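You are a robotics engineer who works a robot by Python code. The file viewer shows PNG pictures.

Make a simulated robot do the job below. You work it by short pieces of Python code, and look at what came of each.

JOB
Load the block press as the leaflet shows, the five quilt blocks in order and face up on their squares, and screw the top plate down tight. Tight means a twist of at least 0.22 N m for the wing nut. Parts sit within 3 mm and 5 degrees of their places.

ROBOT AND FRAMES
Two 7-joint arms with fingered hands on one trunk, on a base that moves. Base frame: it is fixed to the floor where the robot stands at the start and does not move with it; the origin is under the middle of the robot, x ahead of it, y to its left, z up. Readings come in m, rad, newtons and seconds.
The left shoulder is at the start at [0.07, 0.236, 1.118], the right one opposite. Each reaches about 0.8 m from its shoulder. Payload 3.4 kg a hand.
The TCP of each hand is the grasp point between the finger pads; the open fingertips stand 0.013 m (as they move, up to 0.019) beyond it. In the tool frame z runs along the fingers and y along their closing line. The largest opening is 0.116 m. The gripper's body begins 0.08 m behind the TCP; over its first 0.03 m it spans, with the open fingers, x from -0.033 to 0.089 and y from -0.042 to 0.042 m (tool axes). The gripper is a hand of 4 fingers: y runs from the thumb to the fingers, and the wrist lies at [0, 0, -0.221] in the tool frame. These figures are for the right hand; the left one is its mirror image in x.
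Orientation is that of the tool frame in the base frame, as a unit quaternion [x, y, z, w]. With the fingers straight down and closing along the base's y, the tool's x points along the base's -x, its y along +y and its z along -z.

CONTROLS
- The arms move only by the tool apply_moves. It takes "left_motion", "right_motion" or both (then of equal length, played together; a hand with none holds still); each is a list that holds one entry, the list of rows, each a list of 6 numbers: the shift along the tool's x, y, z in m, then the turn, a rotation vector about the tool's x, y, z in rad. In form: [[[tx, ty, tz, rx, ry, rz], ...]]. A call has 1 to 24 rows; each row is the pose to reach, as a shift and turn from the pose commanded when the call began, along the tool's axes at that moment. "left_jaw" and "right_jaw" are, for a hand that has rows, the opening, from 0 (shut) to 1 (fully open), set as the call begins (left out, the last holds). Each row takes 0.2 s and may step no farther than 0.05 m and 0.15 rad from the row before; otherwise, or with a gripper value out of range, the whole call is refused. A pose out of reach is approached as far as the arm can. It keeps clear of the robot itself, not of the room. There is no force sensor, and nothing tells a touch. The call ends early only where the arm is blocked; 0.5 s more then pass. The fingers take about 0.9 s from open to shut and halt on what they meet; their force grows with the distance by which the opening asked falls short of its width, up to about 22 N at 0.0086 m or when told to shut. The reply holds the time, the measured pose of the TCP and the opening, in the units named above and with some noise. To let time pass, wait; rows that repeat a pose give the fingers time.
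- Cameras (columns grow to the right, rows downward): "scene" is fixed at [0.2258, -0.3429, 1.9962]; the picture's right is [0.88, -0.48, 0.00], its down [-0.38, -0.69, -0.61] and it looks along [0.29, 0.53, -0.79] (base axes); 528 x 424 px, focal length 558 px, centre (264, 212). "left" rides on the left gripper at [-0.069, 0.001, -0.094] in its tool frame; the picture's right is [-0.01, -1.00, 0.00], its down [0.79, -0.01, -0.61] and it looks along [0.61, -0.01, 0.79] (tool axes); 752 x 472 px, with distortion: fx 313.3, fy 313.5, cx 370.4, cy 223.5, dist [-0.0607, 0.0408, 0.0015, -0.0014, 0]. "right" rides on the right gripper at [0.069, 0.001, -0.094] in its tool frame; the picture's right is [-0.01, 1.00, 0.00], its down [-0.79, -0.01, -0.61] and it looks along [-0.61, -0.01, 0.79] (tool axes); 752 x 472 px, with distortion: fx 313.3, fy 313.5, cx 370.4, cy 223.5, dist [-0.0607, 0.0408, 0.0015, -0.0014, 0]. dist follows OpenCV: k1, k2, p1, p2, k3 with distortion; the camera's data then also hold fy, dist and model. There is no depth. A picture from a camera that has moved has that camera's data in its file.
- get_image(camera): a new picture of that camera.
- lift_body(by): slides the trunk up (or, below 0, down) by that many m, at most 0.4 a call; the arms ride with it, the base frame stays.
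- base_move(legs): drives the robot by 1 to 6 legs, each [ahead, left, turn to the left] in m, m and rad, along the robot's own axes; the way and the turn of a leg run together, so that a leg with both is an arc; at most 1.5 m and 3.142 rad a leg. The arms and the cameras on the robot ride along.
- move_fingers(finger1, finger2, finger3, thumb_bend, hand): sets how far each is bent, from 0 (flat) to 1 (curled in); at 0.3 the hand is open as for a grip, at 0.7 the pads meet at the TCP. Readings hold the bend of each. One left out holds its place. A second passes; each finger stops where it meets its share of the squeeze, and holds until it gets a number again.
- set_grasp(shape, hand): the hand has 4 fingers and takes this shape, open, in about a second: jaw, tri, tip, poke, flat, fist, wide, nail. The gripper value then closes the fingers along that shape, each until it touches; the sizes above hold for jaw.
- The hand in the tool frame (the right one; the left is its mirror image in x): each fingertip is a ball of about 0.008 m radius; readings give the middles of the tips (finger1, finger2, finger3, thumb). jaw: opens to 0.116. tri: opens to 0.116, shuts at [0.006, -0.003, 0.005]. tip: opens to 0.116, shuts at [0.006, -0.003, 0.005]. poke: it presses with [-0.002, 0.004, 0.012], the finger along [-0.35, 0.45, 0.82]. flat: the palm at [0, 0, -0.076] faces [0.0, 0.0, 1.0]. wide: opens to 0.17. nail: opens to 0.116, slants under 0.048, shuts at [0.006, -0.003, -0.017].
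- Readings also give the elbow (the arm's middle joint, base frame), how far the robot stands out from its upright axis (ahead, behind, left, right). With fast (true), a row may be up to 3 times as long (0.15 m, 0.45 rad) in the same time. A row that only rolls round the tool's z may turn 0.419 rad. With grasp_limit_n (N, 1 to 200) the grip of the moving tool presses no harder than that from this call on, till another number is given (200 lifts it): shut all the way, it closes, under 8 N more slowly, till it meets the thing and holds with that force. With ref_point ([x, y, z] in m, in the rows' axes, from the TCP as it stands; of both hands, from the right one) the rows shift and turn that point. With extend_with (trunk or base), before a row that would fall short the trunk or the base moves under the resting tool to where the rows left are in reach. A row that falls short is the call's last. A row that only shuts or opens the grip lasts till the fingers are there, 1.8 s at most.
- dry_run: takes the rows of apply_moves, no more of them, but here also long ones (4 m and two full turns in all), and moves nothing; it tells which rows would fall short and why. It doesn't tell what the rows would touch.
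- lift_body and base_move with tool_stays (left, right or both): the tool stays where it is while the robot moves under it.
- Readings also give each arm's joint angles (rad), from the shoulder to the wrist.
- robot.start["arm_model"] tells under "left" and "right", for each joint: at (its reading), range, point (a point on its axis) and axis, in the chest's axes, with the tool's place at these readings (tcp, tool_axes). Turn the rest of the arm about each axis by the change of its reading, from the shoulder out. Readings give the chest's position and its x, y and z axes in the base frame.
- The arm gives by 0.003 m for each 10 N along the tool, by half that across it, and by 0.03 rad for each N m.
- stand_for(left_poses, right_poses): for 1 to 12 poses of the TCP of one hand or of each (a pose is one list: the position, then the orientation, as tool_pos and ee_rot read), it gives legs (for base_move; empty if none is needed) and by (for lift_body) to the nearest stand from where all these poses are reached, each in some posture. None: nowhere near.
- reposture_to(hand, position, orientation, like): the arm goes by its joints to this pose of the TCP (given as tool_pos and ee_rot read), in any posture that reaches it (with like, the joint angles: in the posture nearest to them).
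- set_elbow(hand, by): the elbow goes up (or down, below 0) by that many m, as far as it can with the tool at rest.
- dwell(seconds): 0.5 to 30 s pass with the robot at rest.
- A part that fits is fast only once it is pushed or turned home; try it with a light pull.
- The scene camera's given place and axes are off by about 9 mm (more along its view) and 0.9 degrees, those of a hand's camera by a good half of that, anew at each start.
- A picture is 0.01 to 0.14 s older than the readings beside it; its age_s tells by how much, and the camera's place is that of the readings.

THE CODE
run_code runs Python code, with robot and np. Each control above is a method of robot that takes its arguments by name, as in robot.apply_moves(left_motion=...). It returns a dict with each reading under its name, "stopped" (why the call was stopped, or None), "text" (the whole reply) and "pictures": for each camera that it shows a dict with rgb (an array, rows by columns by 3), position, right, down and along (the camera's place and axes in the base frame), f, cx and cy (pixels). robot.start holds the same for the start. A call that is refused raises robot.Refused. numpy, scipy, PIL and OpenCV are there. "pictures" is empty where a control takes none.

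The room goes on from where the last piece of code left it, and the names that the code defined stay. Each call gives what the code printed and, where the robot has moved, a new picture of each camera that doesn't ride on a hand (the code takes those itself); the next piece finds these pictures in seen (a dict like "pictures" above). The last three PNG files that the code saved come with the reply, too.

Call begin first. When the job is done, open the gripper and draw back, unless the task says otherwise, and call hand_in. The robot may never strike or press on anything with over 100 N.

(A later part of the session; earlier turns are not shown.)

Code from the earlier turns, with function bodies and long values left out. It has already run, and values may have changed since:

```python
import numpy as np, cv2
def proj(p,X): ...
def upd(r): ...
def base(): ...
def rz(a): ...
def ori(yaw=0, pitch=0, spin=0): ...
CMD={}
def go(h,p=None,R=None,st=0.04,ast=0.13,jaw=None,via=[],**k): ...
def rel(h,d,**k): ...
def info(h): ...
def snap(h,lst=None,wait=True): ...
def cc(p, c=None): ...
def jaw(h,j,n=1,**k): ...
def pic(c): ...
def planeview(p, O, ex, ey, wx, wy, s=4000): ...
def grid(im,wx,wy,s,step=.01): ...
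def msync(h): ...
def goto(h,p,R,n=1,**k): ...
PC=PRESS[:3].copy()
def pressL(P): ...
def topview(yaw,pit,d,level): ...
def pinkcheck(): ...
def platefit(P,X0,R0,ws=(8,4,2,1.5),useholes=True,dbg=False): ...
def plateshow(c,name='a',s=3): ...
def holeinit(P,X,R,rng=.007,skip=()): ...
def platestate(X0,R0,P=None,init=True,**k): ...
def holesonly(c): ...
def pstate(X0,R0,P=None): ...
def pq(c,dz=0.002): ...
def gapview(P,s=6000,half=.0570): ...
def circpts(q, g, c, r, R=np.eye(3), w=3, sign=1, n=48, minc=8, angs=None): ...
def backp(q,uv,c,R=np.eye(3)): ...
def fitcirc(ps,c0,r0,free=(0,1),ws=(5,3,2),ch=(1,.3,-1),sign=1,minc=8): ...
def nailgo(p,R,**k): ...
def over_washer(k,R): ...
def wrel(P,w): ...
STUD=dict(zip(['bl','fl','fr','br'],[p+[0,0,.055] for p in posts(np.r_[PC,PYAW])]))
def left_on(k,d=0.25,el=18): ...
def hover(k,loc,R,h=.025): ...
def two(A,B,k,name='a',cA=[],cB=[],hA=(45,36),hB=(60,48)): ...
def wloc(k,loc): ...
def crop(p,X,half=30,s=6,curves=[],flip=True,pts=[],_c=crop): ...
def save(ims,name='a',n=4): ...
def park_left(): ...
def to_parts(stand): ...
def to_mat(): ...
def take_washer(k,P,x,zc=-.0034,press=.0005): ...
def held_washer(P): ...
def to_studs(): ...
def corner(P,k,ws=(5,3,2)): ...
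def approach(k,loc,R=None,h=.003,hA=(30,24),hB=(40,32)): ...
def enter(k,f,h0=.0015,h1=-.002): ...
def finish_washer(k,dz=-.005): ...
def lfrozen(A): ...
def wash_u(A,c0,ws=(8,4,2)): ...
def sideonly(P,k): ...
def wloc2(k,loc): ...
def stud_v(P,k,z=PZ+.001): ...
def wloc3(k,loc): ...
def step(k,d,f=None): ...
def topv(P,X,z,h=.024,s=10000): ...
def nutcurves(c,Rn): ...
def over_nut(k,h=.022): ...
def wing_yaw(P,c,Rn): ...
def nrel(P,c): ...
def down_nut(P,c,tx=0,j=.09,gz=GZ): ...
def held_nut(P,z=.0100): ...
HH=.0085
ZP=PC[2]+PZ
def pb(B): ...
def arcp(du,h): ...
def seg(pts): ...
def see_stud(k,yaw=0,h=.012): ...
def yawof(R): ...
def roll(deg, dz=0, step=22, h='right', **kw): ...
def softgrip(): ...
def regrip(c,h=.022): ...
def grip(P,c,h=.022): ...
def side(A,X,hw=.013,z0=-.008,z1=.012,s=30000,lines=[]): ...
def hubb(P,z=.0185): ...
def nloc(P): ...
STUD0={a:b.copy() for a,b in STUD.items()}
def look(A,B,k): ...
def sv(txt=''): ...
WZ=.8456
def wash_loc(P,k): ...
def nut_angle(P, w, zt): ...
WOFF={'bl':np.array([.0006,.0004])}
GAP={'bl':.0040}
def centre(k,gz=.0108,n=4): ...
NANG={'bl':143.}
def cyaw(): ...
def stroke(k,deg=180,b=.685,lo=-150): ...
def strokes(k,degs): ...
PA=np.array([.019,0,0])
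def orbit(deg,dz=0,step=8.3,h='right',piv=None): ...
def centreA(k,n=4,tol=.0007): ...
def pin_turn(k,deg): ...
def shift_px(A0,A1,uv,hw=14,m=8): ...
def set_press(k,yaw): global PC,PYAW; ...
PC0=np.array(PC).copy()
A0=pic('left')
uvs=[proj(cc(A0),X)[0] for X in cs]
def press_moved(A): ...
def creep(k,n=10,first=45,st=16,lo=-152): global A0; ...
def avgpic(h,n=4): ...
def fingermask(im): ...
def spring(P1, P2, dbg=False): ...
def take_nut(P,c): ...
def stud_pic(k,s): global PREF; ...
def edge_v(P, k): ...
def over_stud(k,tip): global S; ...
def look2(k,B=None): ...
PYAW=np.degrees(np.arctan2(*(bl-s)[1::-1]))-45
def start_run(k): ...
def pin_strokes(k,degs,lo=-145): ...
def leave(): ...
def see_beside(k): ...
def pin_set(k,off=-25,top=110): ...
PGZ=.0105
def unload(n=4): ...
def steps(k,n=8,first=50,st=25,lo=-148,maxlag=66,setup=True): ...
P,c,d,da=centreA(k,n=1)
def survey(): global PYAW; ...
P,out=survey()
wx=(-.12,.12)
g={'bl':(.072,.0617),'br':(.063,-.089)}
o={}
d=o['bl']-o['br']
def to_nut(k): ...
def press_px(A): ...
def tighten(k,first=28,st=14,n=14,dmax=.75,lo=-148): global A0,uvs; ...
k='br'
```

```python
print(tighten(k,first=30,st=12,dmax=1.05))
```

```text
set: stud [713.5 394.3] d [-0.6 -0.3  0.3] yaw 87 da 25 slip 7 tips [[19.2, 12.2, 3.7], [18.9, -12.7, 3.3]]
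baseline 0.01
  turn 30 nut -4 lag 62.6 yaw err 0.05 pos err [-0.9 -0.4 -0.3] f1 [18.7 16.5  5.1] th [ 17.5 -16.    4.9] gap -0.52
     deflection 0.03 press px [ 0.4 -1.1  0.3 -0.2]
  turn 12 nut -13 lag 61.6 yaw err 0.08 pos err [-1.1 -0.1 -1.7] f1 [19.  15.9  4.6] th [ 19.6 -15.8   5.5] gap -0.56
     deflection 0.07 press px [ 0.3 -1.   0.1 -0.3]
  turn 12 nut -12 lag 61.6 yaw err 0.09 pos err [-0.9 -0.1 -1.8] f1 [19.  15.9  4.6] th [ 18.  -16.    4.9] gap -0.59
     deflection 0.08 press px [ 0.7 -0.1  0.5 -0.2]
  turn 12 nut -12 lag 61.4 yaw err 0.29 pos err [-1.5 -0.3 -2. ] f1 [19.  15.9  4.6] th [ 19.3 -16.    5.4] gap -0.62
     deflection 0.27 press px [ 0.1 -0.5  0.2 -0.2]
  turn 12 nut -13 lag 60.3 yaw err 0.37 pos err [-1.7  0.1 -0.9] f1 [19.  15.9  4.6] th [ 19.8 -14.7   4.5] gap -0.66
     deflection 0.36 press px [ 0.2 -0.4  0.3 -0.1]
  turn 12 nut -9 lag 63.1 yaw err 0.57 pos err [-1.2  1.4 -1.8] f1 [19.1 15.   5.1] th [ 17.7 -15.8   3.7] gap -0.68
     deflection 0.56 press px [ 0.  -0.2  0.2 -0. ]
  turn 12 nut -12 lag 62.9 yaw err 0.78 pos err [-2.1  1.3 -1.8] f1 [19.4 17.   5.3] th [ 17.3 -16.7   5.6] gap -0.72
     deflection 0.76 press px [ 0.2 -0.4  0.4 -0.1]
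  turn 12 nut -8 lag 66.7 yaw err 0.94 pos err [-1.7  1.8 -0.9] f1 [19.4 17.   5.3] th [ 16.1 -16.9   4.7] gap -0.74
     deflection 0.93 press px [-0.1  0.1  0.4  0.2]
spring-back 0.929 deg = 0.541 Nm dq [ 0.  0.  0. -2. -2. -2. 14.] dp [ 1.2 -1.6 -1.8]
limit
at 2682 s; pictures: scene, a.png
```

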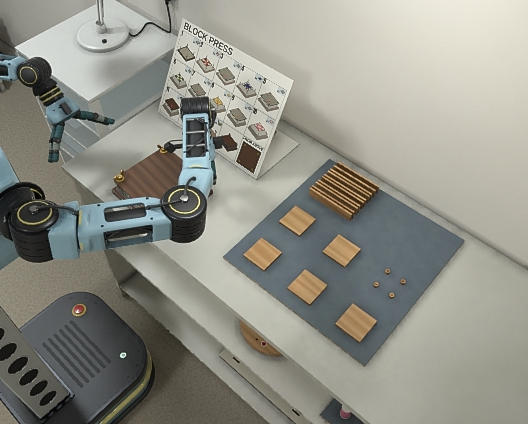

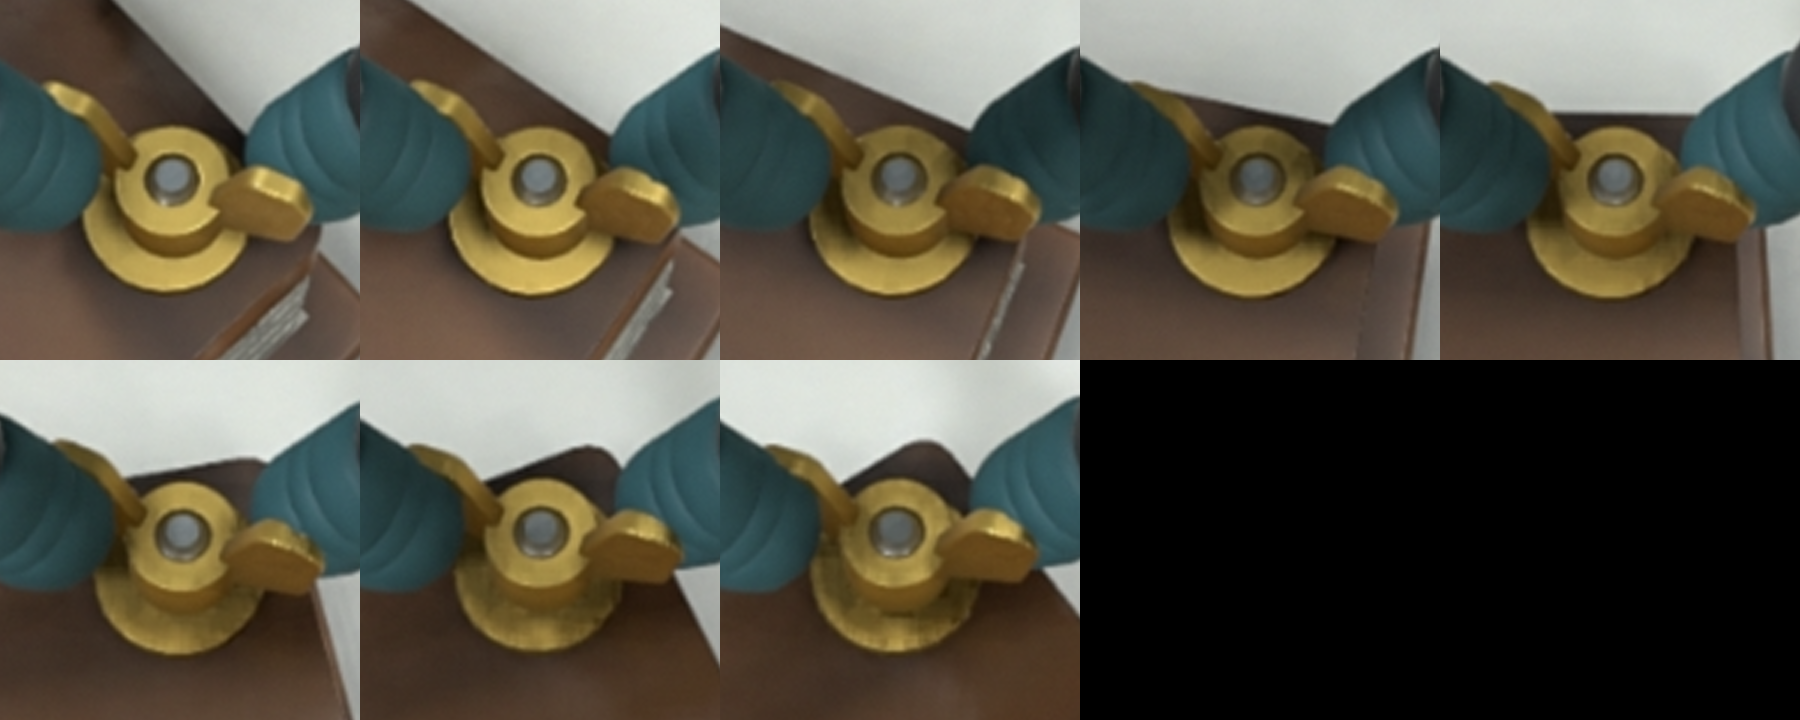

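```python
Q1=avgpic('right',2);upd(robot.dwell(seconds=30));Q2=avgpic('right',2);c=np.r_[STUD[k][:2],WZ+HH]
w,e,n=wash_loc(Q1,k);c=np.r_[w[:2]+WOFF[k],WZ+HH];print(nut_angle(Q1,c,c[2]),nut_angle(Q2,c,c[2]),NANG[k]%180)
i1,i2=[crop(p,c,(60,50),5) for p in(Q1,Q2)]
save([i1,i2,np.clip(128+3*(i1.astype(int)-i2),0,255).astype(np.uint8)])
```

```text
35.0 35.0 28.058263987585804
at 2715 s; pictures: scene, a.png
```

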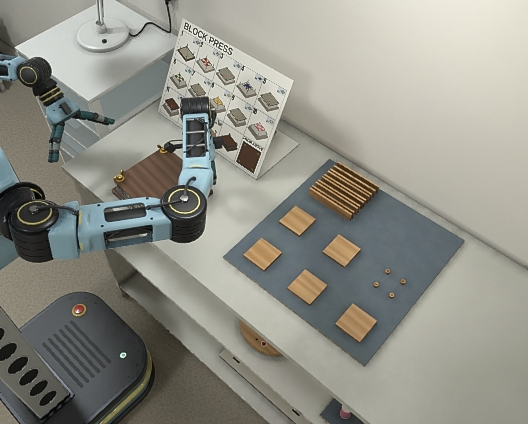

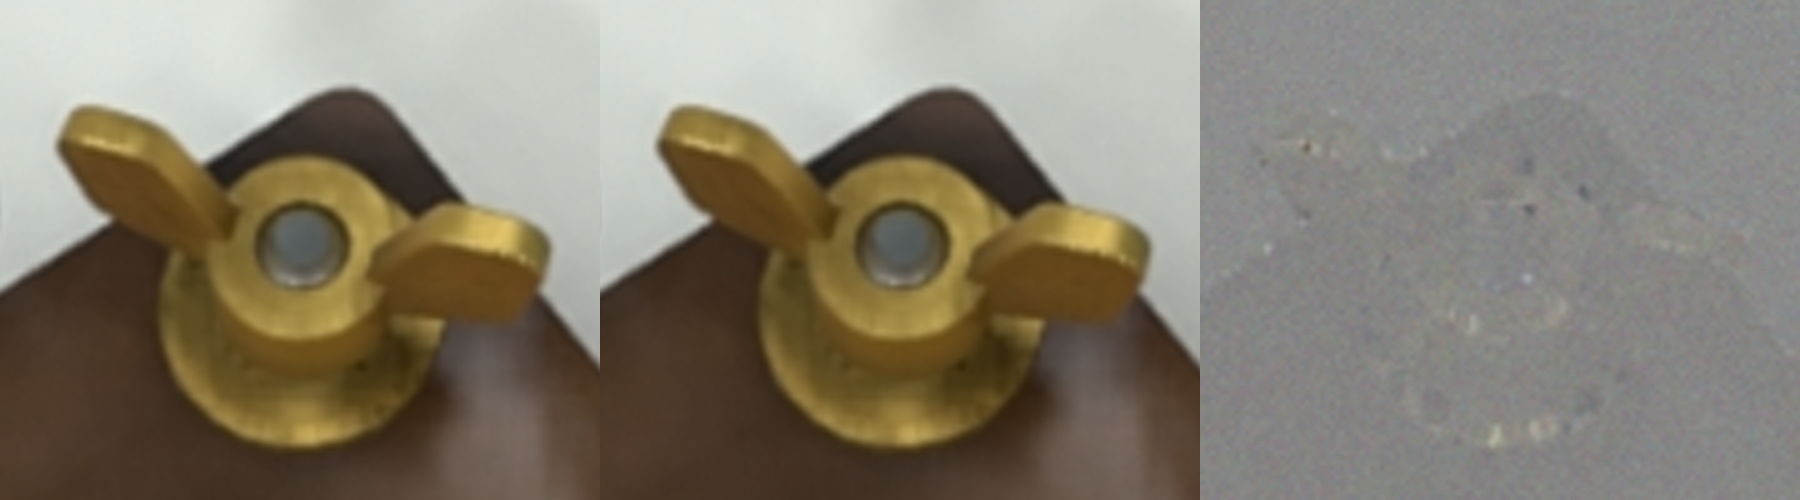

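```python
def tighten(k,first=28,st=14,n=14,dmax=.75,lo=-148,maxlag=70):
    global A0,uvs
    pin_set(k);orbit(-12);B=snap('right');base_e=(yawof(B['tool'][1])-yawof(CMD['right'][1])+180)%360-180
    A0=pic('left');uvs=[proj(cc(A0),PC+rz(PYAW)@[a,.1,-.008])[0] for a in(.1,-.1)];ims=[];print('baseline',round(base_e,2));why='range';e=0
    for i in range(n):
        A,B=pin_turn(k,first if i==0 else (st if e<.6 else min(st,8)));e=(yawof(B['tool'][1])-yawof(CMD['right'][1])+180)%360-180-base_e;lag=(NANG[k]-cyaw()+30)%180-30;m=press_px(A)
        print('     deflection %.2f'%e,'press px',m);ims.append(crop(B,B['tool'][0]+B['tool'][1]@[.019,0,.008],(60,60),3))
        if e>dmax or lag>maxlag or np.abs(m).max()>4: why='limit';break
        if cyaw()-st<lo: break
    save(ims[-10:],'a',5);unload();return why
print(tighten(k,first=30,st=6,n=6,dmax=1.0))
```

```text
set: stud [713.9 393.3] d [-0.1  0.   0.1] yaw 10 da 24 slip 7 tips [[19.3, 14.6, 4.6], [17.7, -15.6, 5.5]]
baseline -0.06
  turn 30 nut -3 lag 63.6 yaw err 0.33 pos err [-2.   0.3 -0.8] f1 [19.1 16.7  4.5] th [ 18.  -15.7   4.9] gap -0.73
     deflection 0.39 press px [-0.  -0.1  0.1  0.1]
  turn 6 nut -4 lag 65.2 yaw err 0.77 pos err [-1.3  1.1 -1.3] f1 [19.1 16.7  4.5] th [ 18.  -15.7   4.9] gap -0.74
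     deflection 0.82 press px [-0.1  0.1  0.2  0.3]
  turn 6 nut -6 lag 65.2 yaw err 0.78 pos err [-0.8  2.1 -1.6] f1 [19.  15.8  5.2] th [ 18.9 -15.6   4.8] gap -0.76
     deflection 0.84 press px [ 0.3 -0.5  0.3  0. ]
  turn 6 nut -5 lag 66.0 yaw err 0.98 pos err [-0.5  1.7 -1.4] f1 [19.  15.8  5.2] th [ 18.9 -15.6   4.8] gap -0.77
     deflection 1.03 press px [ 0.2 -0.6  0.3  0. ]
spring-back 1.098 deg = 0.639 Nm dq [ 0. -2.  0.  0.  0.  1. 17.] dp [ 0.7 -0.6 -0.5]
limit
at 2732 s; pictures: scene, a.png
```

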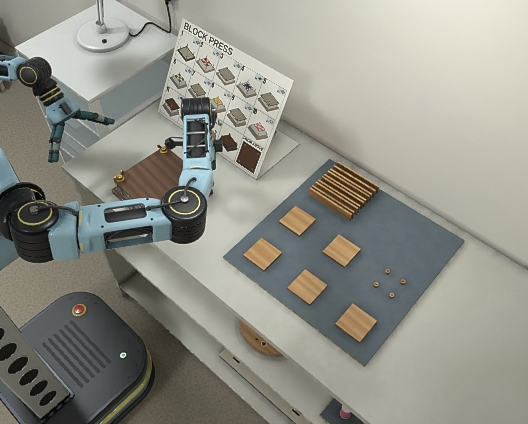

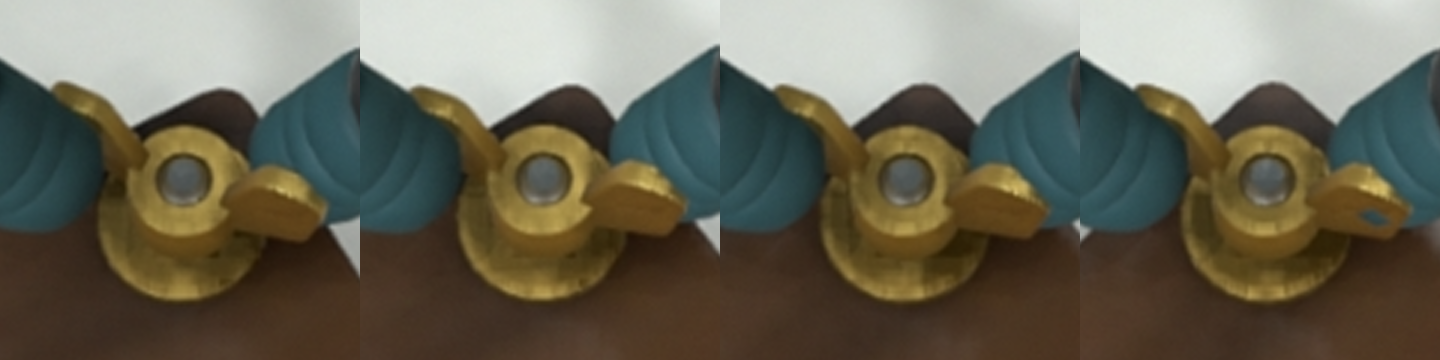

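```python
FIN={}
def done_nut(k):
    P,c,d,da=centreA(k,n=1);FIN[k]=(cyaw()+da-PYAW)%180;print(k,'wing angle on the press',round(FIN[k],1))
    rel('right',(0,0,.04),st=.01);roll(-cyaw())
done_nut(k)
k='bl';to_nut(k);print(tighten(k,first=30,st=14,dmax=1.0))
```

```text
br wing angle on the press 20.9
washer [0.7229 0.5428 0.8456] 0.05 40
set: stud [724.2 544. ] d [-0.2  0.  -0.1] yaw 100 da 25 slip 1 tips [[18.9, 16.4, 4.9], [19.7, -15.3, 4.8]]
baseline 0.22
  turn 30 nut -4 lag 62.8 yaw err 0.33 pos err [0.6 3.  1.1] f1 [19.  17.2  4.8] th [ 17.8 -15.6   5.8] gap -0.01
     deflection 0.12 press px [ 0.3 -1.   0.2 -0.2]
  turn 14 nut -14 lag 62.6 yaw err 0.49 pos err [-0.2  3.1  1.2] f1 [19.3 15.8  4.9] th [ 18.1 -15.9   4.1] gap -0.05
     deflection 0.27 press px [ 0.1 -0.2  0.1  0.1]
  turn 14 nut -15 lag 61.8 yaw err 0.3 pos err [0.5 2.8 1.8] f1 [19.3 15.8  4.9] th [ 18.  -15.4   4.9] gap -0.09
     deflection 0.08 press px [ 0.2 -0.7  0.3 -0.1]
  turn 14 nut -14 lag 61.5 yaw err 0.64 pos err [1.2 3.2 1. ] f1 [19.3 15.8  4.9] th [ 19.  -14.9   4.7] gap -0.13
     deflection 0.42 press px [ 0.2 -0.9  0.3 -0.1]
  turn 14 nut -14 lag 61.1 yaw err 0.95 pos err [0.3 3.1 0.8] f1 [19.3 15.8  4.9] th [ 19.5 -15.1   5.1] gap -0.17
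     deflection 0.73 press px [ 0.2 -0.4  0.2 -0. ]
  turn 8 nut -9 lag 60.4 yaw err 0.69 pos err [0.5 2.8 1.6] f1 [18.9 15.1  4.7] th [ 19.6 -15.9   4.9] gap -0.19
     deflection 0.48 press px [ 0.1 -0.2  0.1 -0. ]
  turn 14 nut -13 lag 61.1 yaw err 0.99 pos err [0.4 2.9 0.5] f1 [19.3 15.7  5.2] th [ 19.  -14.5   3.6] gap -0.23
     deflection 0.77 press px [0.  0.  0.1 0.2]
  turn 8 nut -8 lag 61.3 yaw err 0.81 pos err [1.  4.  1.7] f1 [19.3 15.7  5.2] th [ 18.4 -14.5   5.4] gap -0.25
     deflection 0.59 press px [-0.1  0.2 -0.   0.1]
  turn 14 nut -14 lag 61.1 yaw err 0.96 pos err [0.8 2.7 1.7] f1 [19.2 14.5  4.8] th [ 18.2 -14.7   3.6] gap -0.29
     deflection 0.74 press px [-0.2  0.8 -0.3  0. ]
  turn 8 nut -6 lag 63.0 yaw err 1.12 pos err [0.7 3.3 0.9] f1 [17.9 16.5  4.2] th [ 18.9 -15.1   4.6] gap -0.31
     deflection 0.90 press px [-0.   0.5 -0.1  0.1]
  turn 8 nut -5 lag 65.5 yaw err 1.6 pos err [0.1 3.2 1.7] f1 [19.1 16.7  5.8] th [ 17.7 -15.5   5.4] gap -0.32
     deflection 1.38 press px [-0.2  0.4 -0.1  0.1]
spring-back 1.725 deg = 1.003 Nm dq [-2. -2.  1. -2.  0. -1. 30.] dp [-0.3  0.1 -0.3]
limit
at 2770 s; pictures: scene, a.png
```

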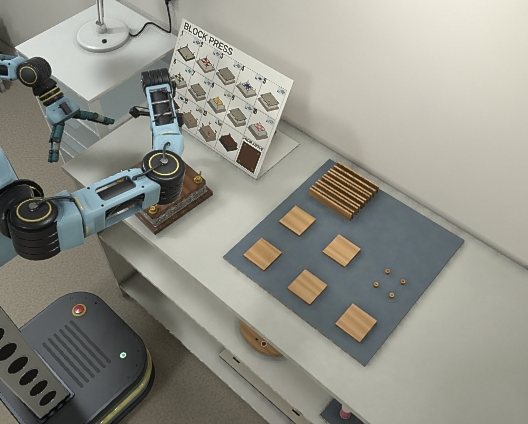

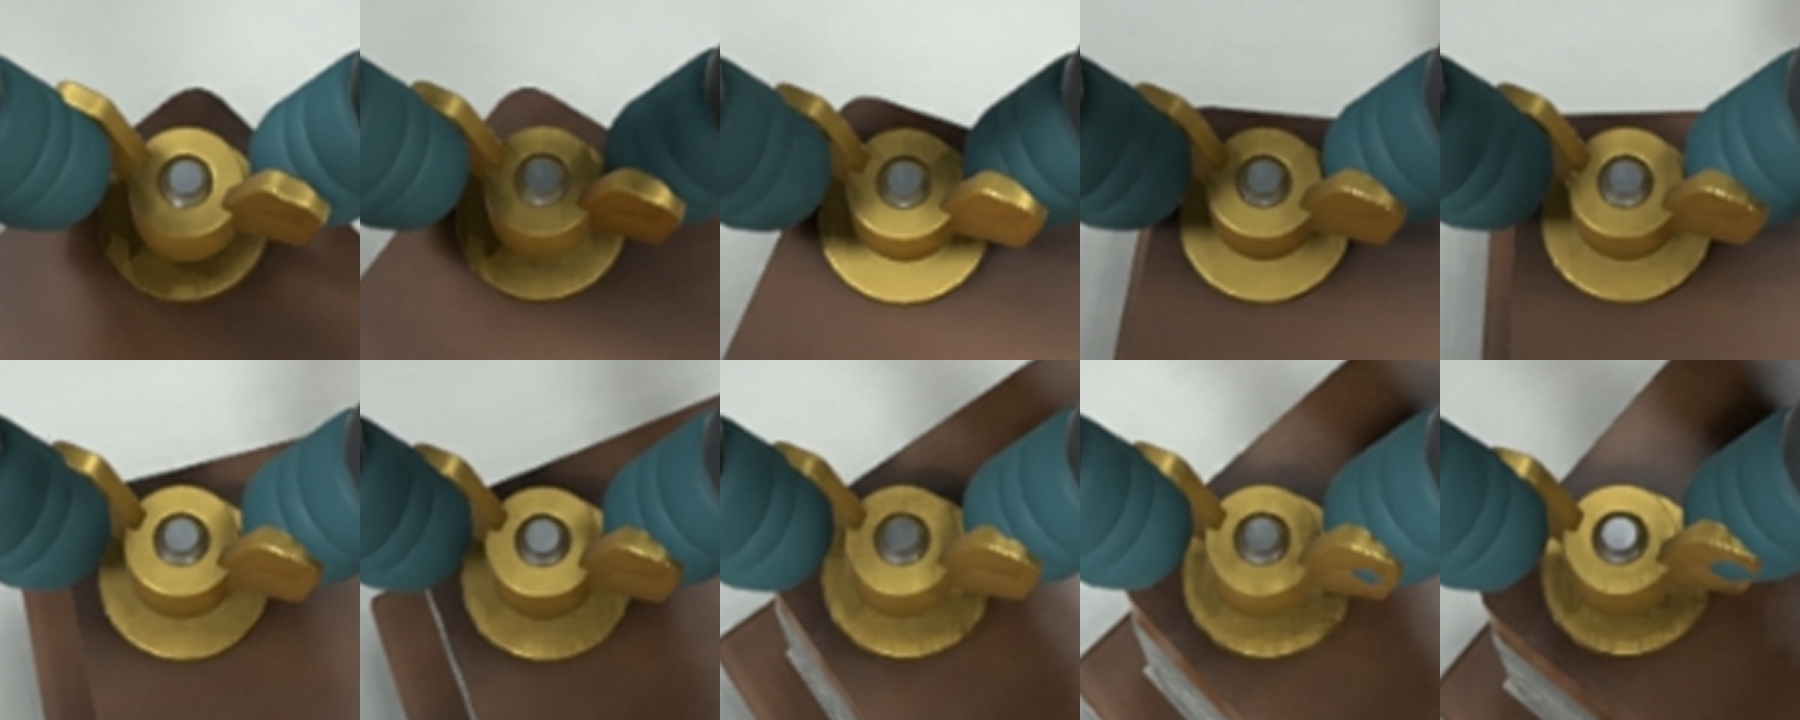

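```python
done_nut(k)
k='fr';to_nut(k);print(tighten(k,first=30,st=14,dmax=.9,n=18))
```

```text
bl wing angle on the press 15.5
washer [0.5606 0.4061 0.8456] 0.03 41
set: stud [560.3 405.2] d [-0.7 -0.3  0.5] yaw -66 da 26 slip 0 tips [[19.9, 13.2, 4.1], [19.3, -14.7, 4.0]]
baseline -0.11
  turn 30 nut -6 lag 60.8 yaw err 0.25 pos err [-2.5  0.5 -0.5] f1 [19.1 15.4  5. ] th [ 18.3 -16.1   5. ] gap -0.02
     deflection 0.35 press px [-0.1  0.3  0.1  0.3]
  turn 14 nut -15 lag 59.8 yaw err 0.25 pos err [-2.2  1.1 -1. ] f1 [19.1 15.4  5. ] th [ 19.2 -16.    3.9] gap -0.06
     deflection 0.36 press px [-0.2  0.3 -0.   0.2]
  turn 14 nut -14 lag 59.8 yaw err 0.33 pos err [-2.7  1.2 -0.1] f1 [19.1 15.4  5. ] th [ 19.2 -14.7   4.9] gap -0.1
     deflection 0.43 press px [-0.7 -0.4 -0.3  0.2]
spring-back 0.358 deg = 0.208 Nm dq [0. 2. 1. 0. 1. 1. 2.] dp [-0.4 -1.1 -0.2]
range
at 2796 s; pictures: scene, a.png
```

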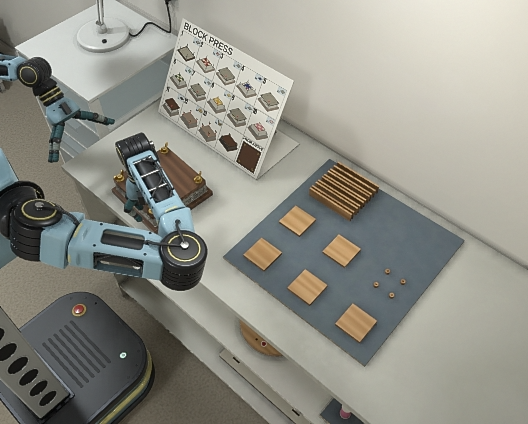

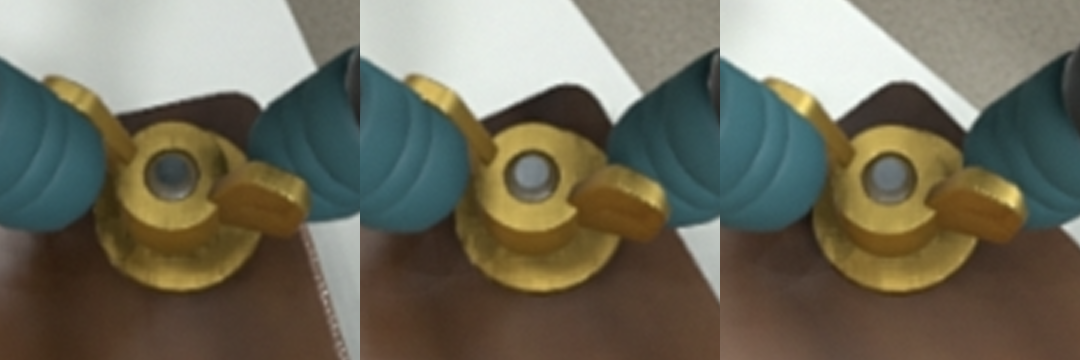

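```python
print(tighten(k,first=30,st=14,dmax=.95,n=16))
```

```text
set: stud [560.7 405.9] d [0.4 0.  0.6] yaw 84 da 24 slip 5 tips [[18.5, 14.3, 4.0], [17.8, -15.6, 4.4]]
baseline 0.07
  turn 30 nut -6 lag 60.8 yaw err 0.13 pos err [-2.  -0.6 -0.6] f1 [19.6 15.8  5. ] th [ 17.6 -16.4   4.5] gap -0.1
     deflection 0.05 press px [-0.1  0.2  0.   0.2]
  turn 14 nut -16 lag 58.6 yaw err 0.34 pos err [-1.7 -0.1 -0.4] f1 [19.6 15.8  5. ] th [ 18.8 -16.2   5.4] gap -0.15
     deflection 0.27 press px [-0. -0.  0.  0.]
  turn 14 nut -15 lag 57.5 yaw err 0.48 pos err [-2.2 -0.1  0.3] f1 [19.6 15.8  5. ] th [ 18.2 -16.4   5.3] gap -0.19
     deflection 0.41 press px [ 0.1 -0.2  0.  -0.1]
  turn 14 nut -13 lag 58.5 yaw err 0.48 pos err [-2.5 -0.6 -0.5] f1 [19.6 15.8  5. ] th [ 18.9 -16.7   5.3] gap -0.22
     deflection 0.41 press px [ 0.  -0.1  0.1  0. ]
  turn 14 nut -14 lag 58.3 yaw err 0.61 pos err [-2.8 -0.7 -0.3] f1 [19.6 15.8  5. ] th [ 18.  -15.5   4.5] gap -0.26
     deflection 0.54 press px [-0.   0.   0.2  0.3]
  turn 14 nut -13 lag 59.4 yaw err 0.53 pos err [-2.5  0.6 -1. ] f1 [19.6 15.8  5. ] th [ 18.3 -14.7   4. ] gap -0.3
     deflection 0.46 press px [-0.2  0.3  0.1  0.1]
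  turn 14 nut -15 lag 58.2 yaw err 0.74 pos err [-2.7  0.8  0. ] f1 [19.6 15.8  5. ] th [ 18.9 -14.6   5.1] gap -0.34
     deflection 0.67 press px [-0.2  0.7  0.2  0.4]
  turn 8 nut -6 lag 59.9 yaw err 1.0 pos err [-3.2  0.3  0.4] f1 [19.6 15.8  5. ] th [ 17.7 -15.3   5. ] gap -0.36
     deflection 0.92 press px [-0.3  1.   0.   0.5]
  turn 8 nut -13 lag 54.9 yaw err 2.0 pos err [-4.9  0.3 -0.8] f1 [19.6 15.8  5. ] th [ 16.9 -15.8   5.6] gap -0.39
     deflection 1.93 press px [-1.2  6.5  8.   0.8]
spring-back 1.925 deg = 1.120 Nm dq [ 0.  2.  2. -2. -2.  0. 19.] dp [ 1.3 -2.4 -0.1]
limit
at 2826 s; pictures: scene, a.png
```

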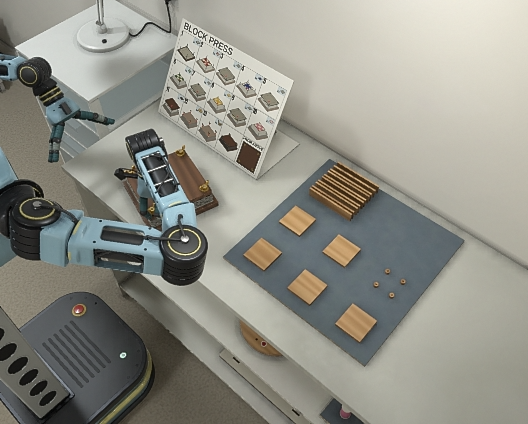

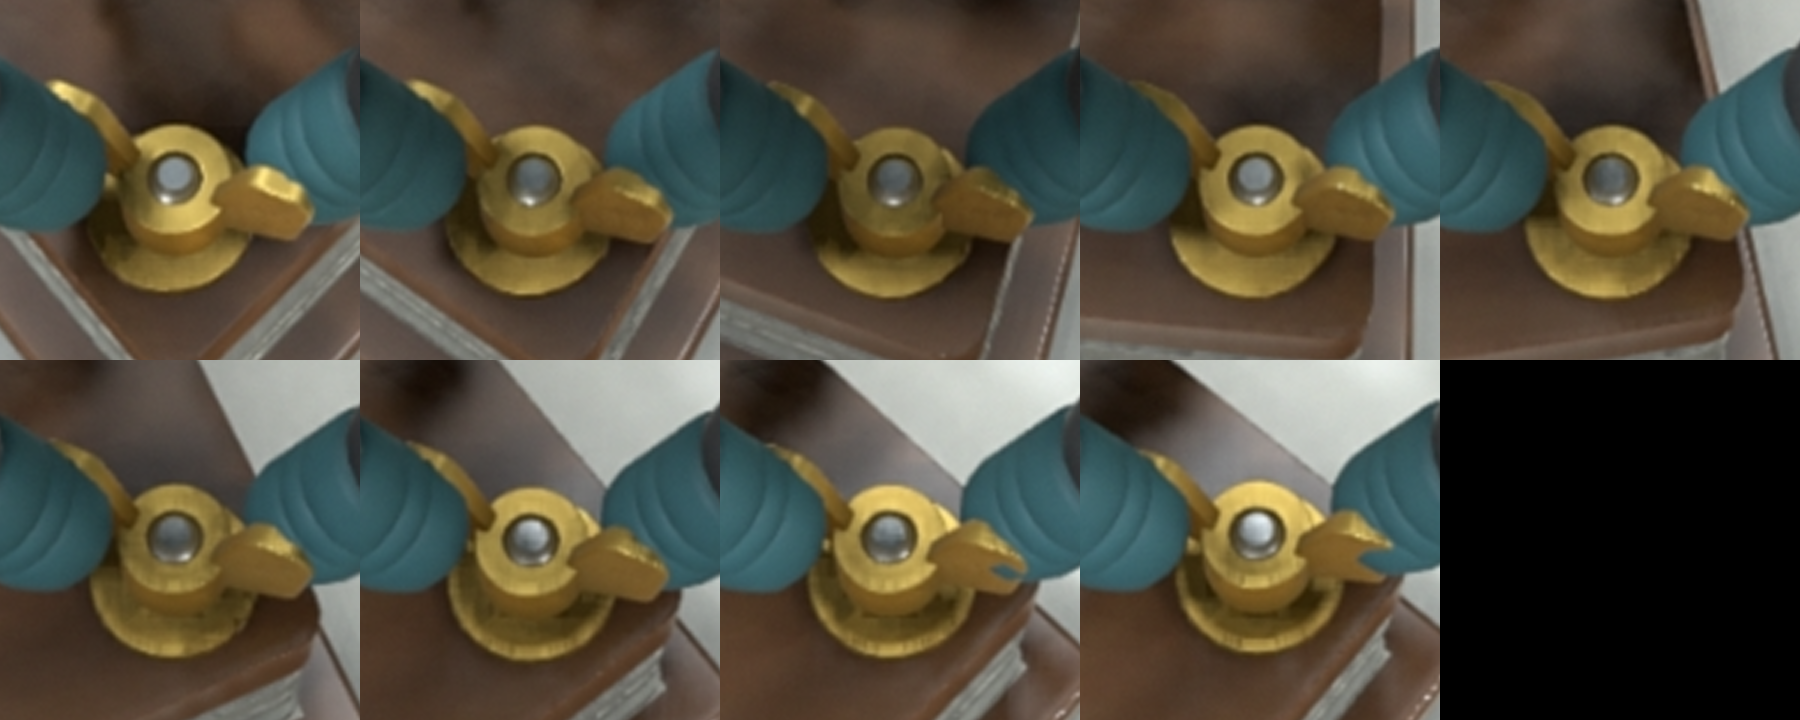

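```python
done_nut(k)
go('right',(PC[0]-.03,PC[1],1.0),ori(0,-12),st=.03);jaw('right',1.0);P=avgpic('right',3);wx=(-.14,.14)
save([grid(planeview(P,np.r_[PC[:2],ZP],(0,-1,0),(-1,0,0),wx,wx,3600),wx,wx,3600,.025),pic('left')['rgb'][::-1,::-1]])
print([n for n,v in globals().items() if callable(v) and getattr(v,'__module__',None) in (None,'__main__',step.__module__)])
```

```text
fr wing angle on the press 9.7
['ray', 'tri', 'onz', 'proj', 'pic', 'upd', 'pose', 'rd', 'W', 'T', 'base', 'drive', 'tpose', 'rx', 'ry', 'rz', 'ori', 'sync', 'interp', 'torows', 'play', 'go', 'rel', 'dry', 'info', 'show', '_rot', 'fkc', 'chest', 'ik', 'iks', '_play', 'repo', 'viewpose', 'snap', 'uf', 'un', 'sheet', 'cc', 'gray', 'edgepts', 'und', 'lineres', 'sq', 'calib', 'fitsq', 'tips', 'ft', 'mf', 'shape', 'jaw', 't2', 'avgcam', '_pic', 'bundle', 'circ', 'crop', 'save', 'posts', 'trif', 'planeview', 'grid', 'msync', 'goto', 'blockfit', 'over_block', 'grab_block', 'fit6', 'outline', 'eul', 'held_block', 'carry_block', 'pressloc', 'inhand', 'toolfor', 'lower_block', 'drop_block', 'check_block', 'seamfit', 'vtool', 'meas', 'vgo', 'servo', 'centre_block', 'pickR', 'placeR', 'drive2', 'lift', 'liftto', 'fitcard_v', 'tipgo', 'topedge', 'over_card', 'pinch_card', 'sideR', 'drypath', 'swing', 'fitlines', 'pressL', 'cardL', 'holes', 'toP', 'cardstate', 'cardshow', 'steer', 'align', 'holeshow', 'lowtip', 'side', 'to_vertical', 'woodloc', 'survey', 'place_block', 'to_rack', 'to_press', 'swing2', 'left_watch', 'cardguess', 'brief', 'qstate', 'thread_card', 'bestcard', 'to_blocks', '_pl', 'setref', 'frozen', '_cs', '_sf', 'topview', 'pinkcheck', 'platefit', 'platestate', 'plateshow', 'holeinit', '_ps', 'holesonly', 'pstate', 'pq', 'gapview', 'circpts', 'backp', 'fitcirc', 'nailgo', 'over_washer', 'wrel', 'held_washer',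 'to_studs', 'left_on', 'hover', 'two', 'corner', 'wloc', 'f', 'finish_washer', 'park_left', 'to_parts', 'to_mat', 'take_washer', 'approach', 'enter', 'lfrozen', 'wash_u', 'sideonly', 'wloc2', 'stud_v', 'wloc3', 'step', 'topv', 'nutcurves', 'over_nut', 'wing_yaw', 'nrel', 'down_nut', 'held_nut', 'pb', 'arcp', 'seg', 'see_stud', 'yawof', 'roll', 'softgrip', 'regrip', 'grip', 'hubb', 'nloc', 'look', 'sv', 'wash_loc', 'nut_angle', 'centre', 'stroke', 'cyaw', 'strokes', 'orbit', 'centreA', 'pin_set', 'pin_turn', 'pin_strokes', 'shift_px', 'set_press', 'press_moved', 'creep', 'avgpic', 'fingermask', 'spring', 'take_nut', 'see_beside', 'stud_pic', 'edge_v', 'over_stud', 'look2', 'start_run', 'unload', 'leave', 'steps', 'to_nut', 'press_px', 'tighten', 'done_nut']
at 2833 s; pictures: scene, a.png
```

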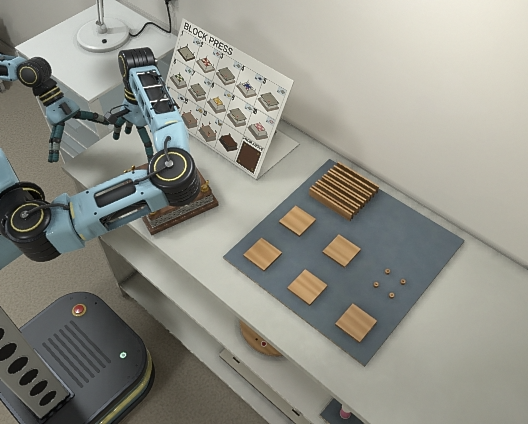

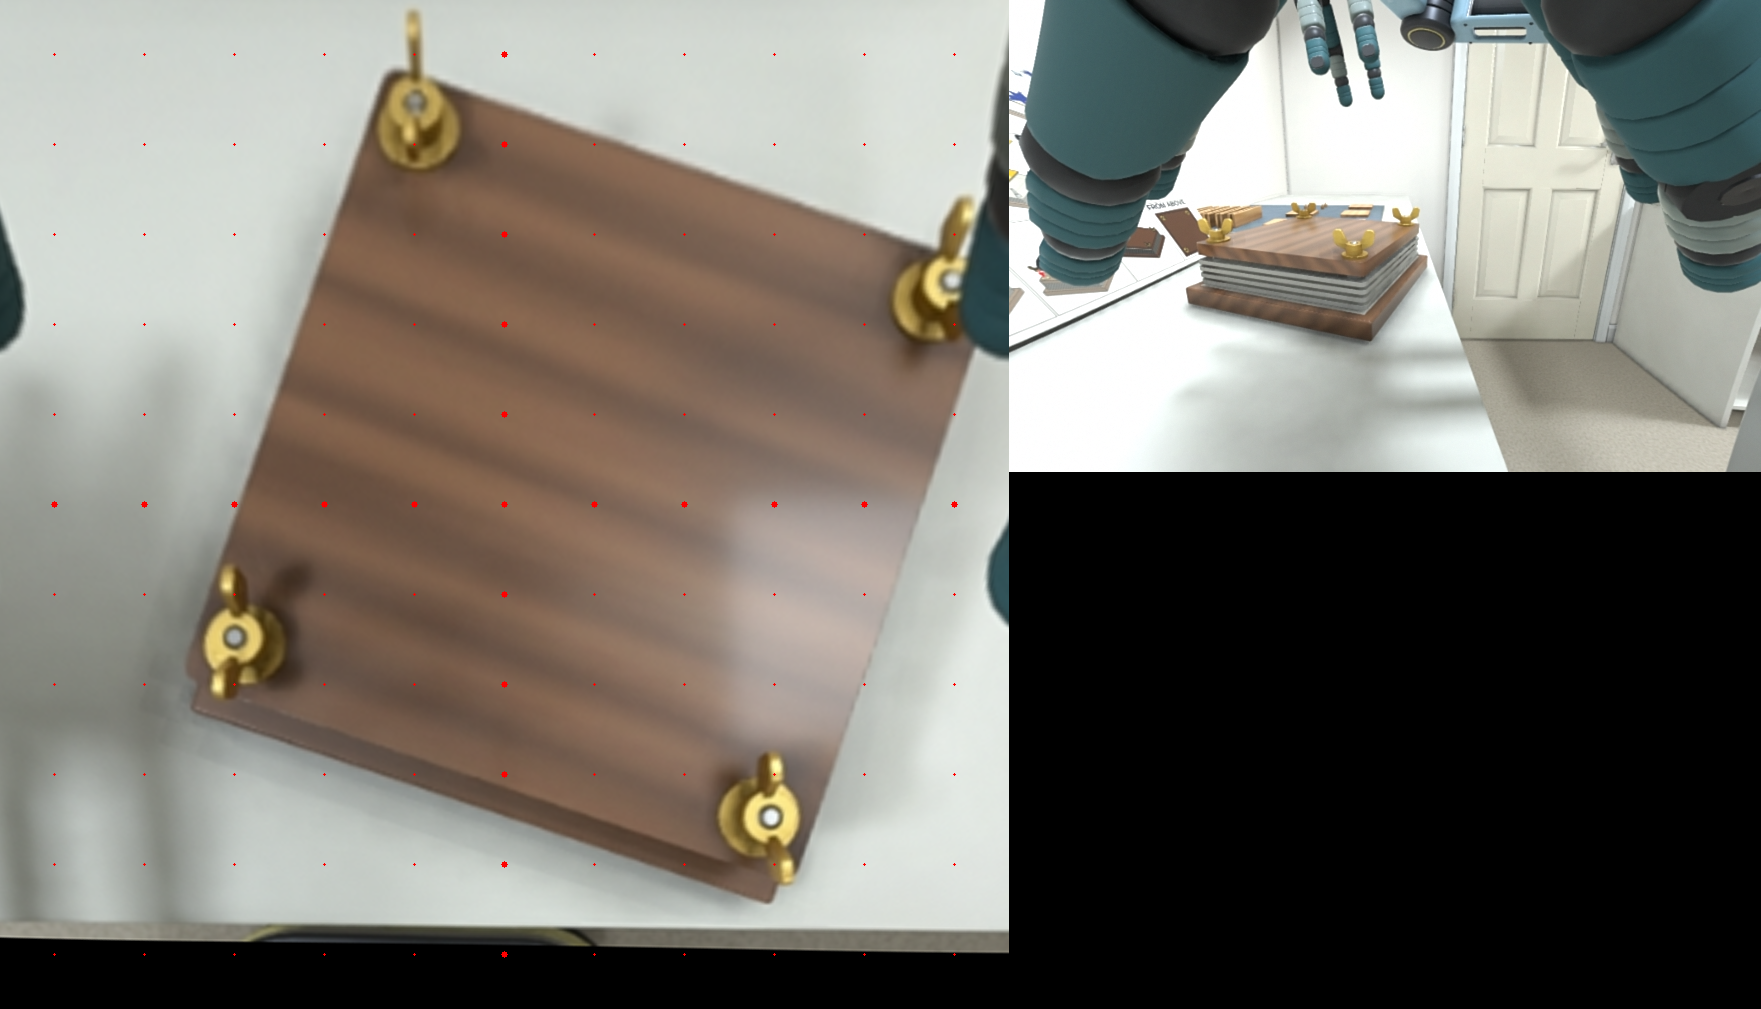

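```python
OFF={'bl':(1,1),'br':(1,-1),'fl':(-1,1),'fr':(-1,-1)}
def set_pose(c,yaw):
    global PC,PYAW
    PC=np.r_[c[:2],PC[2]];PYAW=yaw
    for q in OFF: STUD[q]=np.r_[PC[:2]+(rz(yaw)@np.r_[np.array(OFF[q])*.075,0])[:2],.8552]
def fit_press(P,ws=(6,4,2)):
    # the plate's outline against the table, as a first guess, then the washers
    L=[];O=[]
    for q in OFF:
        try: w,e,n=fitcirc([P],np.r_[STUD[q][:2],WZ],.011,ws=ws)
        except Exception: continue
        print(' ',q,(w[:2]*1000).round(1),e,n)
        if e<.2 and n[0]>24: L.append(np.array(OFF[q])*.075);O.append(w[:2])
    L=np.array(L);O=np.array(O);a=L-L.mean(0);b=O-O.mean(0);th=np.degrees(np.arctan2((a[:,0]*b[:,1]-a[:,1]*b[:,0]).sum(),(a*b).sum()))
    c=O.mean(0)-rz(th)[:2,:2]@L.mean(0);set_pose(c,th);print('press',c.round(4),round(th,2),'from start',((c-PC0[:2])*1000).round(1),'res',np.abs(b-a@rz(th)[:2,:2].T).max().round(4))
set_pose([.6522,.4508],-18.5);fit_press(P)
def push(side,a,d,dyaw=0,gap=.006):
    # side: outward normal in the press frame; a: place along it; d: shift of the contact point (table frame)
    n=rz(PYAW)@np.r_[side,0];t=np.cross([0,0,1],n);X=np.r_[PC[:2],.794]+.1*n+a*t;y=np.degrees(np.arctan2(-n[1],-n[0]));y=(y+200)%360-200;R=ori(y);tip=np.array([-.027,0,.0047])
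    p=X+gap*n-R@tip;q=CMD['right'][0];y0=cyaw()
    go('right',(p[0],p[1],.93),R,via=[((q[0],q[1],max(q[2],.93)),None),(((p[0]+q[0])/2,(p[1]+q[1])/2,max(q[2],.93)),ori((y+y0)/2))],st=.03);jaw('right',.06)
    goto('right',p+.006*n+[0,0,.01],R,st=.015);go('right',p,R,st=.005);B0=snap('right')
    R2=ori(y+dyaw);go('right',X+np.r_[d,0]-R2@tip,R2,via=[(X-R@tip,R)],st=.003,ast=.03);B=snap('right');info('right')
    n2=rz(dyaw)@n;rel('right',.012*n2,st=.005);rel('right',(0,0,.12),st=.02);return B0,B
def mat(side,a,c,yaw):
    n=rz(yaw)@np.r_[side,0];return (np.r_[c[:2],0]+.1*n+a*np.cross([0,0,1],n))[:2]
dfull=mat((0,-1),.085,PC0,-.55)-mat((0,-1),.085,PC,PYAW);print(dfull)
B0,B=push((0,-1),.085,.6*dfull,dyaw=8)
def top(guess=None):
    roll(-cyaw());go('right',(PC0[0]-.03,PC0[1]-.005,1.0),ori(0,-12),st=.03);jaw('right',1.0);P=avgpic('right',2);wx=(-.14,.14)
    im=grid(planeview(P,np.r_[PC0[:2],ZP],(0,-1,0),(-1,0,0),wx,wx,3000),wx,wx,3000,.025)
    for q in OFF: cv2.circle(im,(int((.14-(STUD0[q][1]-PC0[1]))*3000),int((.14-(STUD0[q][0]-PC0[0]))*3000)),33,(255,0,255),1)
    return P,im
P,im=top();save([im,B['rgb'][::-1,::-1]])
```

```text
bl [746.3 498.2] 0.11 [43]
  br [699.  356.5] 0.11 [35]
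  fl [604.3 545.9] 0.06 [40]
  fr [556.7 404.4] 0.05 [41]
press [0.6516 0.4512] -18.55 from start [  5.6 -21.5] res 0.0004
[0.0297 0.0426]
right pos [0.7136 0.3253 0.7979] err [ 0.3557 -3.1391 -0.8   ] roterr [ 0.06 -0.1   0.21] gap 0.0074 q [1.33, 0.815, -1.562, 1.545, 1.407, -1.4, -2.243] elb [0.466 0.149 1.075] chest 1.127
at 2855 s; pictures: scene, a.png
```

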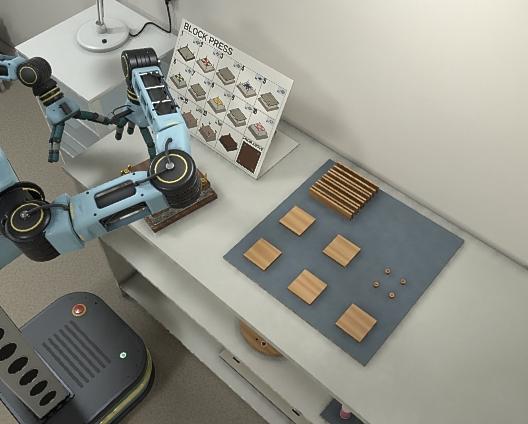

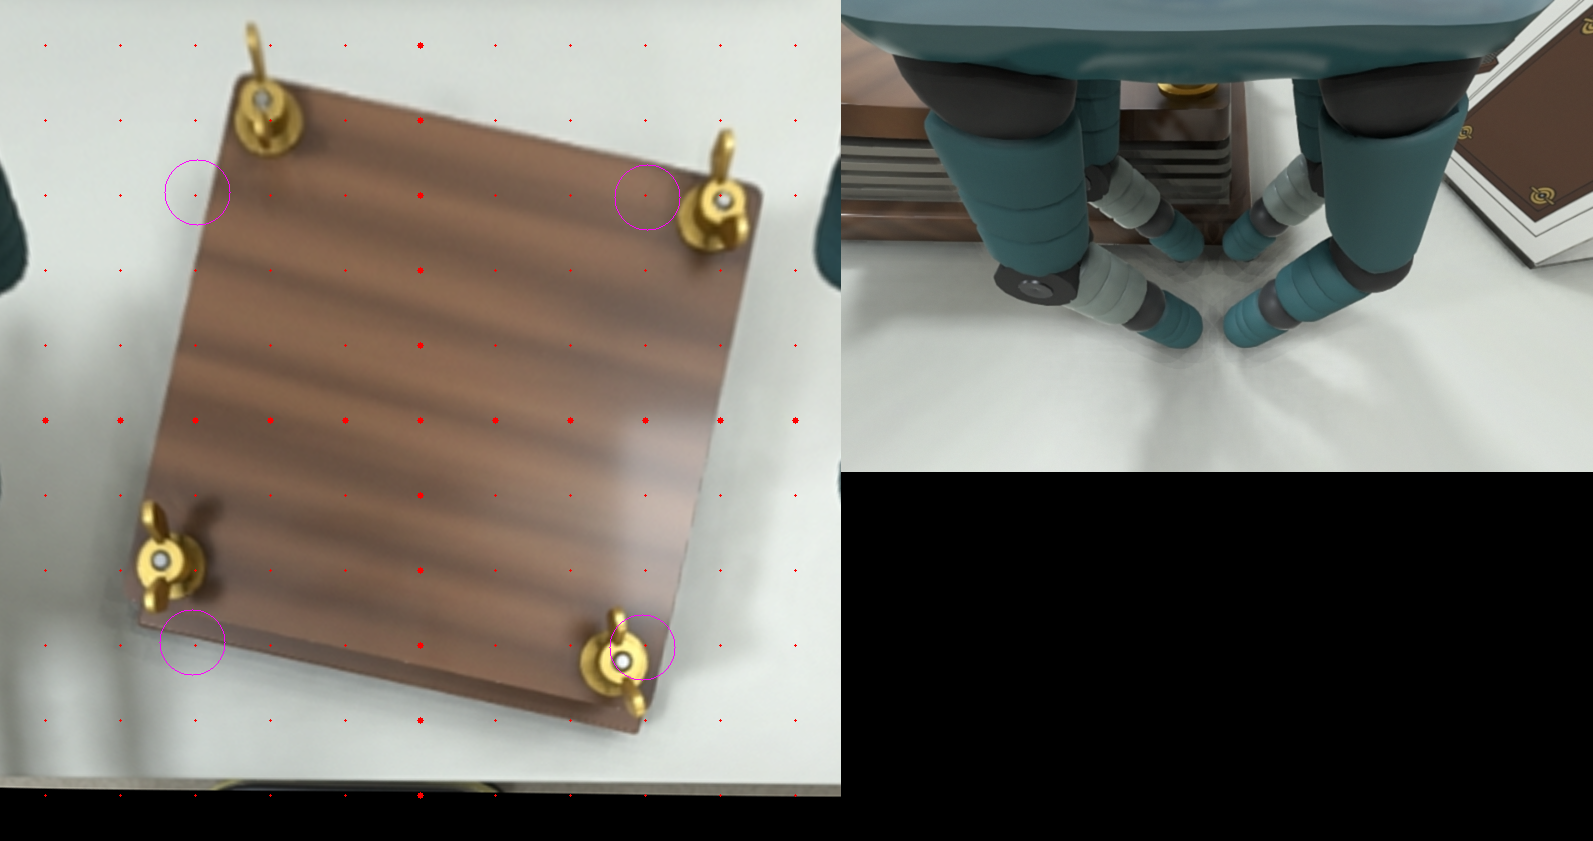

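```python
set_pose(PC0[:2]+[.0097,-.0072],-12.2);fit_press(P)
park_left()
def loc2(d): return (rz(PYAW)@np.r_[d,0])[:2]
B0,B=push((0,-1),.085,loc2([.0037,.0245]),dyaw=4.5)
set_pose(PC[:2]+loc2([-.004,.0155]),PYAW+4.5)
P,im=top();fit_press(P,ws=(10,6,3,2));save([im,B['rgb'][::-1,::-1]])
```

```text
bl [744.2 522.9] 0.15 [43]
  br [712.4 376.5] 0.14 [41]
  fl [597.4 555. ] 0.17 [40]
  fr [565.3 408.8] 0.06 [42]
press [0.6548 0.4658] -12.33 from start [ 8.8 -7. ] res 0.0003
left hand would fall short: row 6, 7, 8, 9, 10, 11, 12, 13 (row 6: joint 4 at its end (1 is at the shoulder); short by 0.023 m and 0.122 rad; another posture of the arm reaches the last pose; with extend_with the robot looks for a place from which the rows are in reach)
left fingertips at the last pose, as now bent (base frame): [[0.195, 0.88, 1.044], [0.231, 0.892, 1.044], [0.171, 1.071, 1.044], [0.135, 1.058, 1.045]]
Traceback (most recent call last):
  File "code235", line 2, in <module>
    park_left()
    ~~~~~~~~~^^
  File "code122", line 3, in park_left
    p=CMD['left'][0];b=base();go('left',np.r_[b[:2],1.03]+rz(b[2])@[.30,.29,0],ori(b[2],0,180),via=[(p+[0,0,.06],None),((p[0]-.1,min(p[1]+.1,.78),1.03),ori(-50,10,180))])
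                              ~~^^^^^^^^^^^^^^^^^^^^^^^^^^^^^^^^^^^^^^^^^^^^^^^^^^^^^^^^^^^^^^^^^^^^^^^^^^^^^^^^^^^^^^^^^^^^^^^^^^^^^^^^^^^^^^^^^^^^^^^^^^^^^^^^^^^^^^^^^^
  File "code6", line 42, in go
    return play(h,ps,jaw,**k)
  File "code11", line 8, in play
    if 'every row is in reach' not in t: print(t); raise RuntimeError('dry run refuses')
                                                   ^^^^^^^^^^^^^^^^^^^^^^^^^^^^^^^^^^^^^
RuntimeError: dry run refuses
at 2855 s; pictures: scene
```

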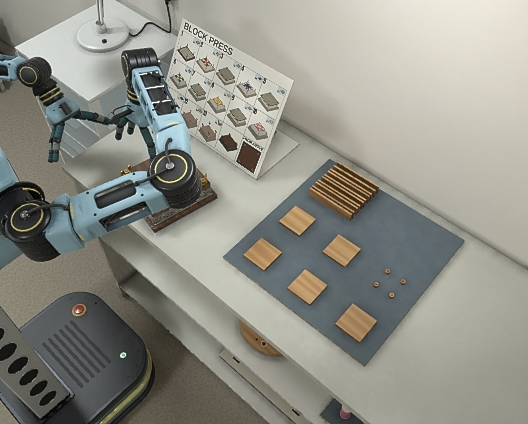

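```python
p=CMD['left'][0];b=base()
go('left',np.r_[b[:2],1.03]+rz(b[2])@[.32,.29,0],ori(b[2],0,180),via=[(p+[0,0,.05],None),((.56,.77,1.0),ori(-50,12,180))]);info('left')
def loc2(d): return (rz(PYAW)@np.r_[d,0])[:2]
B0,B=push((0,-1),.085,loc2([.0037,.0245]),dyaw=4.5)
set_pose(PC[:2]+loc2([-.004,.0155]),PYAW+4.5)
P,im=top();fit_press(P,ws=(10,6,3,2));save([im,B['rgb'][::-1,::-1]])
```

```text
left pos [0.5276 0.8527 1.0335] err [-1.7111 -0.758   3.5   ] roterr [-0.25 -0.07  0.13] gap 0.1693 q [1.571, 1.433, -1.066, 2.337, 1.934, -1.922, -0.602] elb [0.346 1.075 1.141] chest 1.127
right pos [0.7216 0.3423 0.7992] err [-0.0749 -4.0025  0.5   ] roterr [ 0.02 -0.26  0.01] gap 0.0054 q [1.358, 0.749, -1.587, 1.496, 1.419, -1.395, -2.265] elb [0.48  0.165 1.079] chest 1.124
  bl [739.7 542. ] 0.12 [42]
  br [720.7 393.8] 0.17 [43]
  fl [587.5 563.2] 0.63 [22]
  fr [571.9 413.4] 0.07 [43]
press [0.6559 0.4778] -7.46 from start [9.9 5. ] res 0.0004
at 2879 s; pictures: scene, a.png
```

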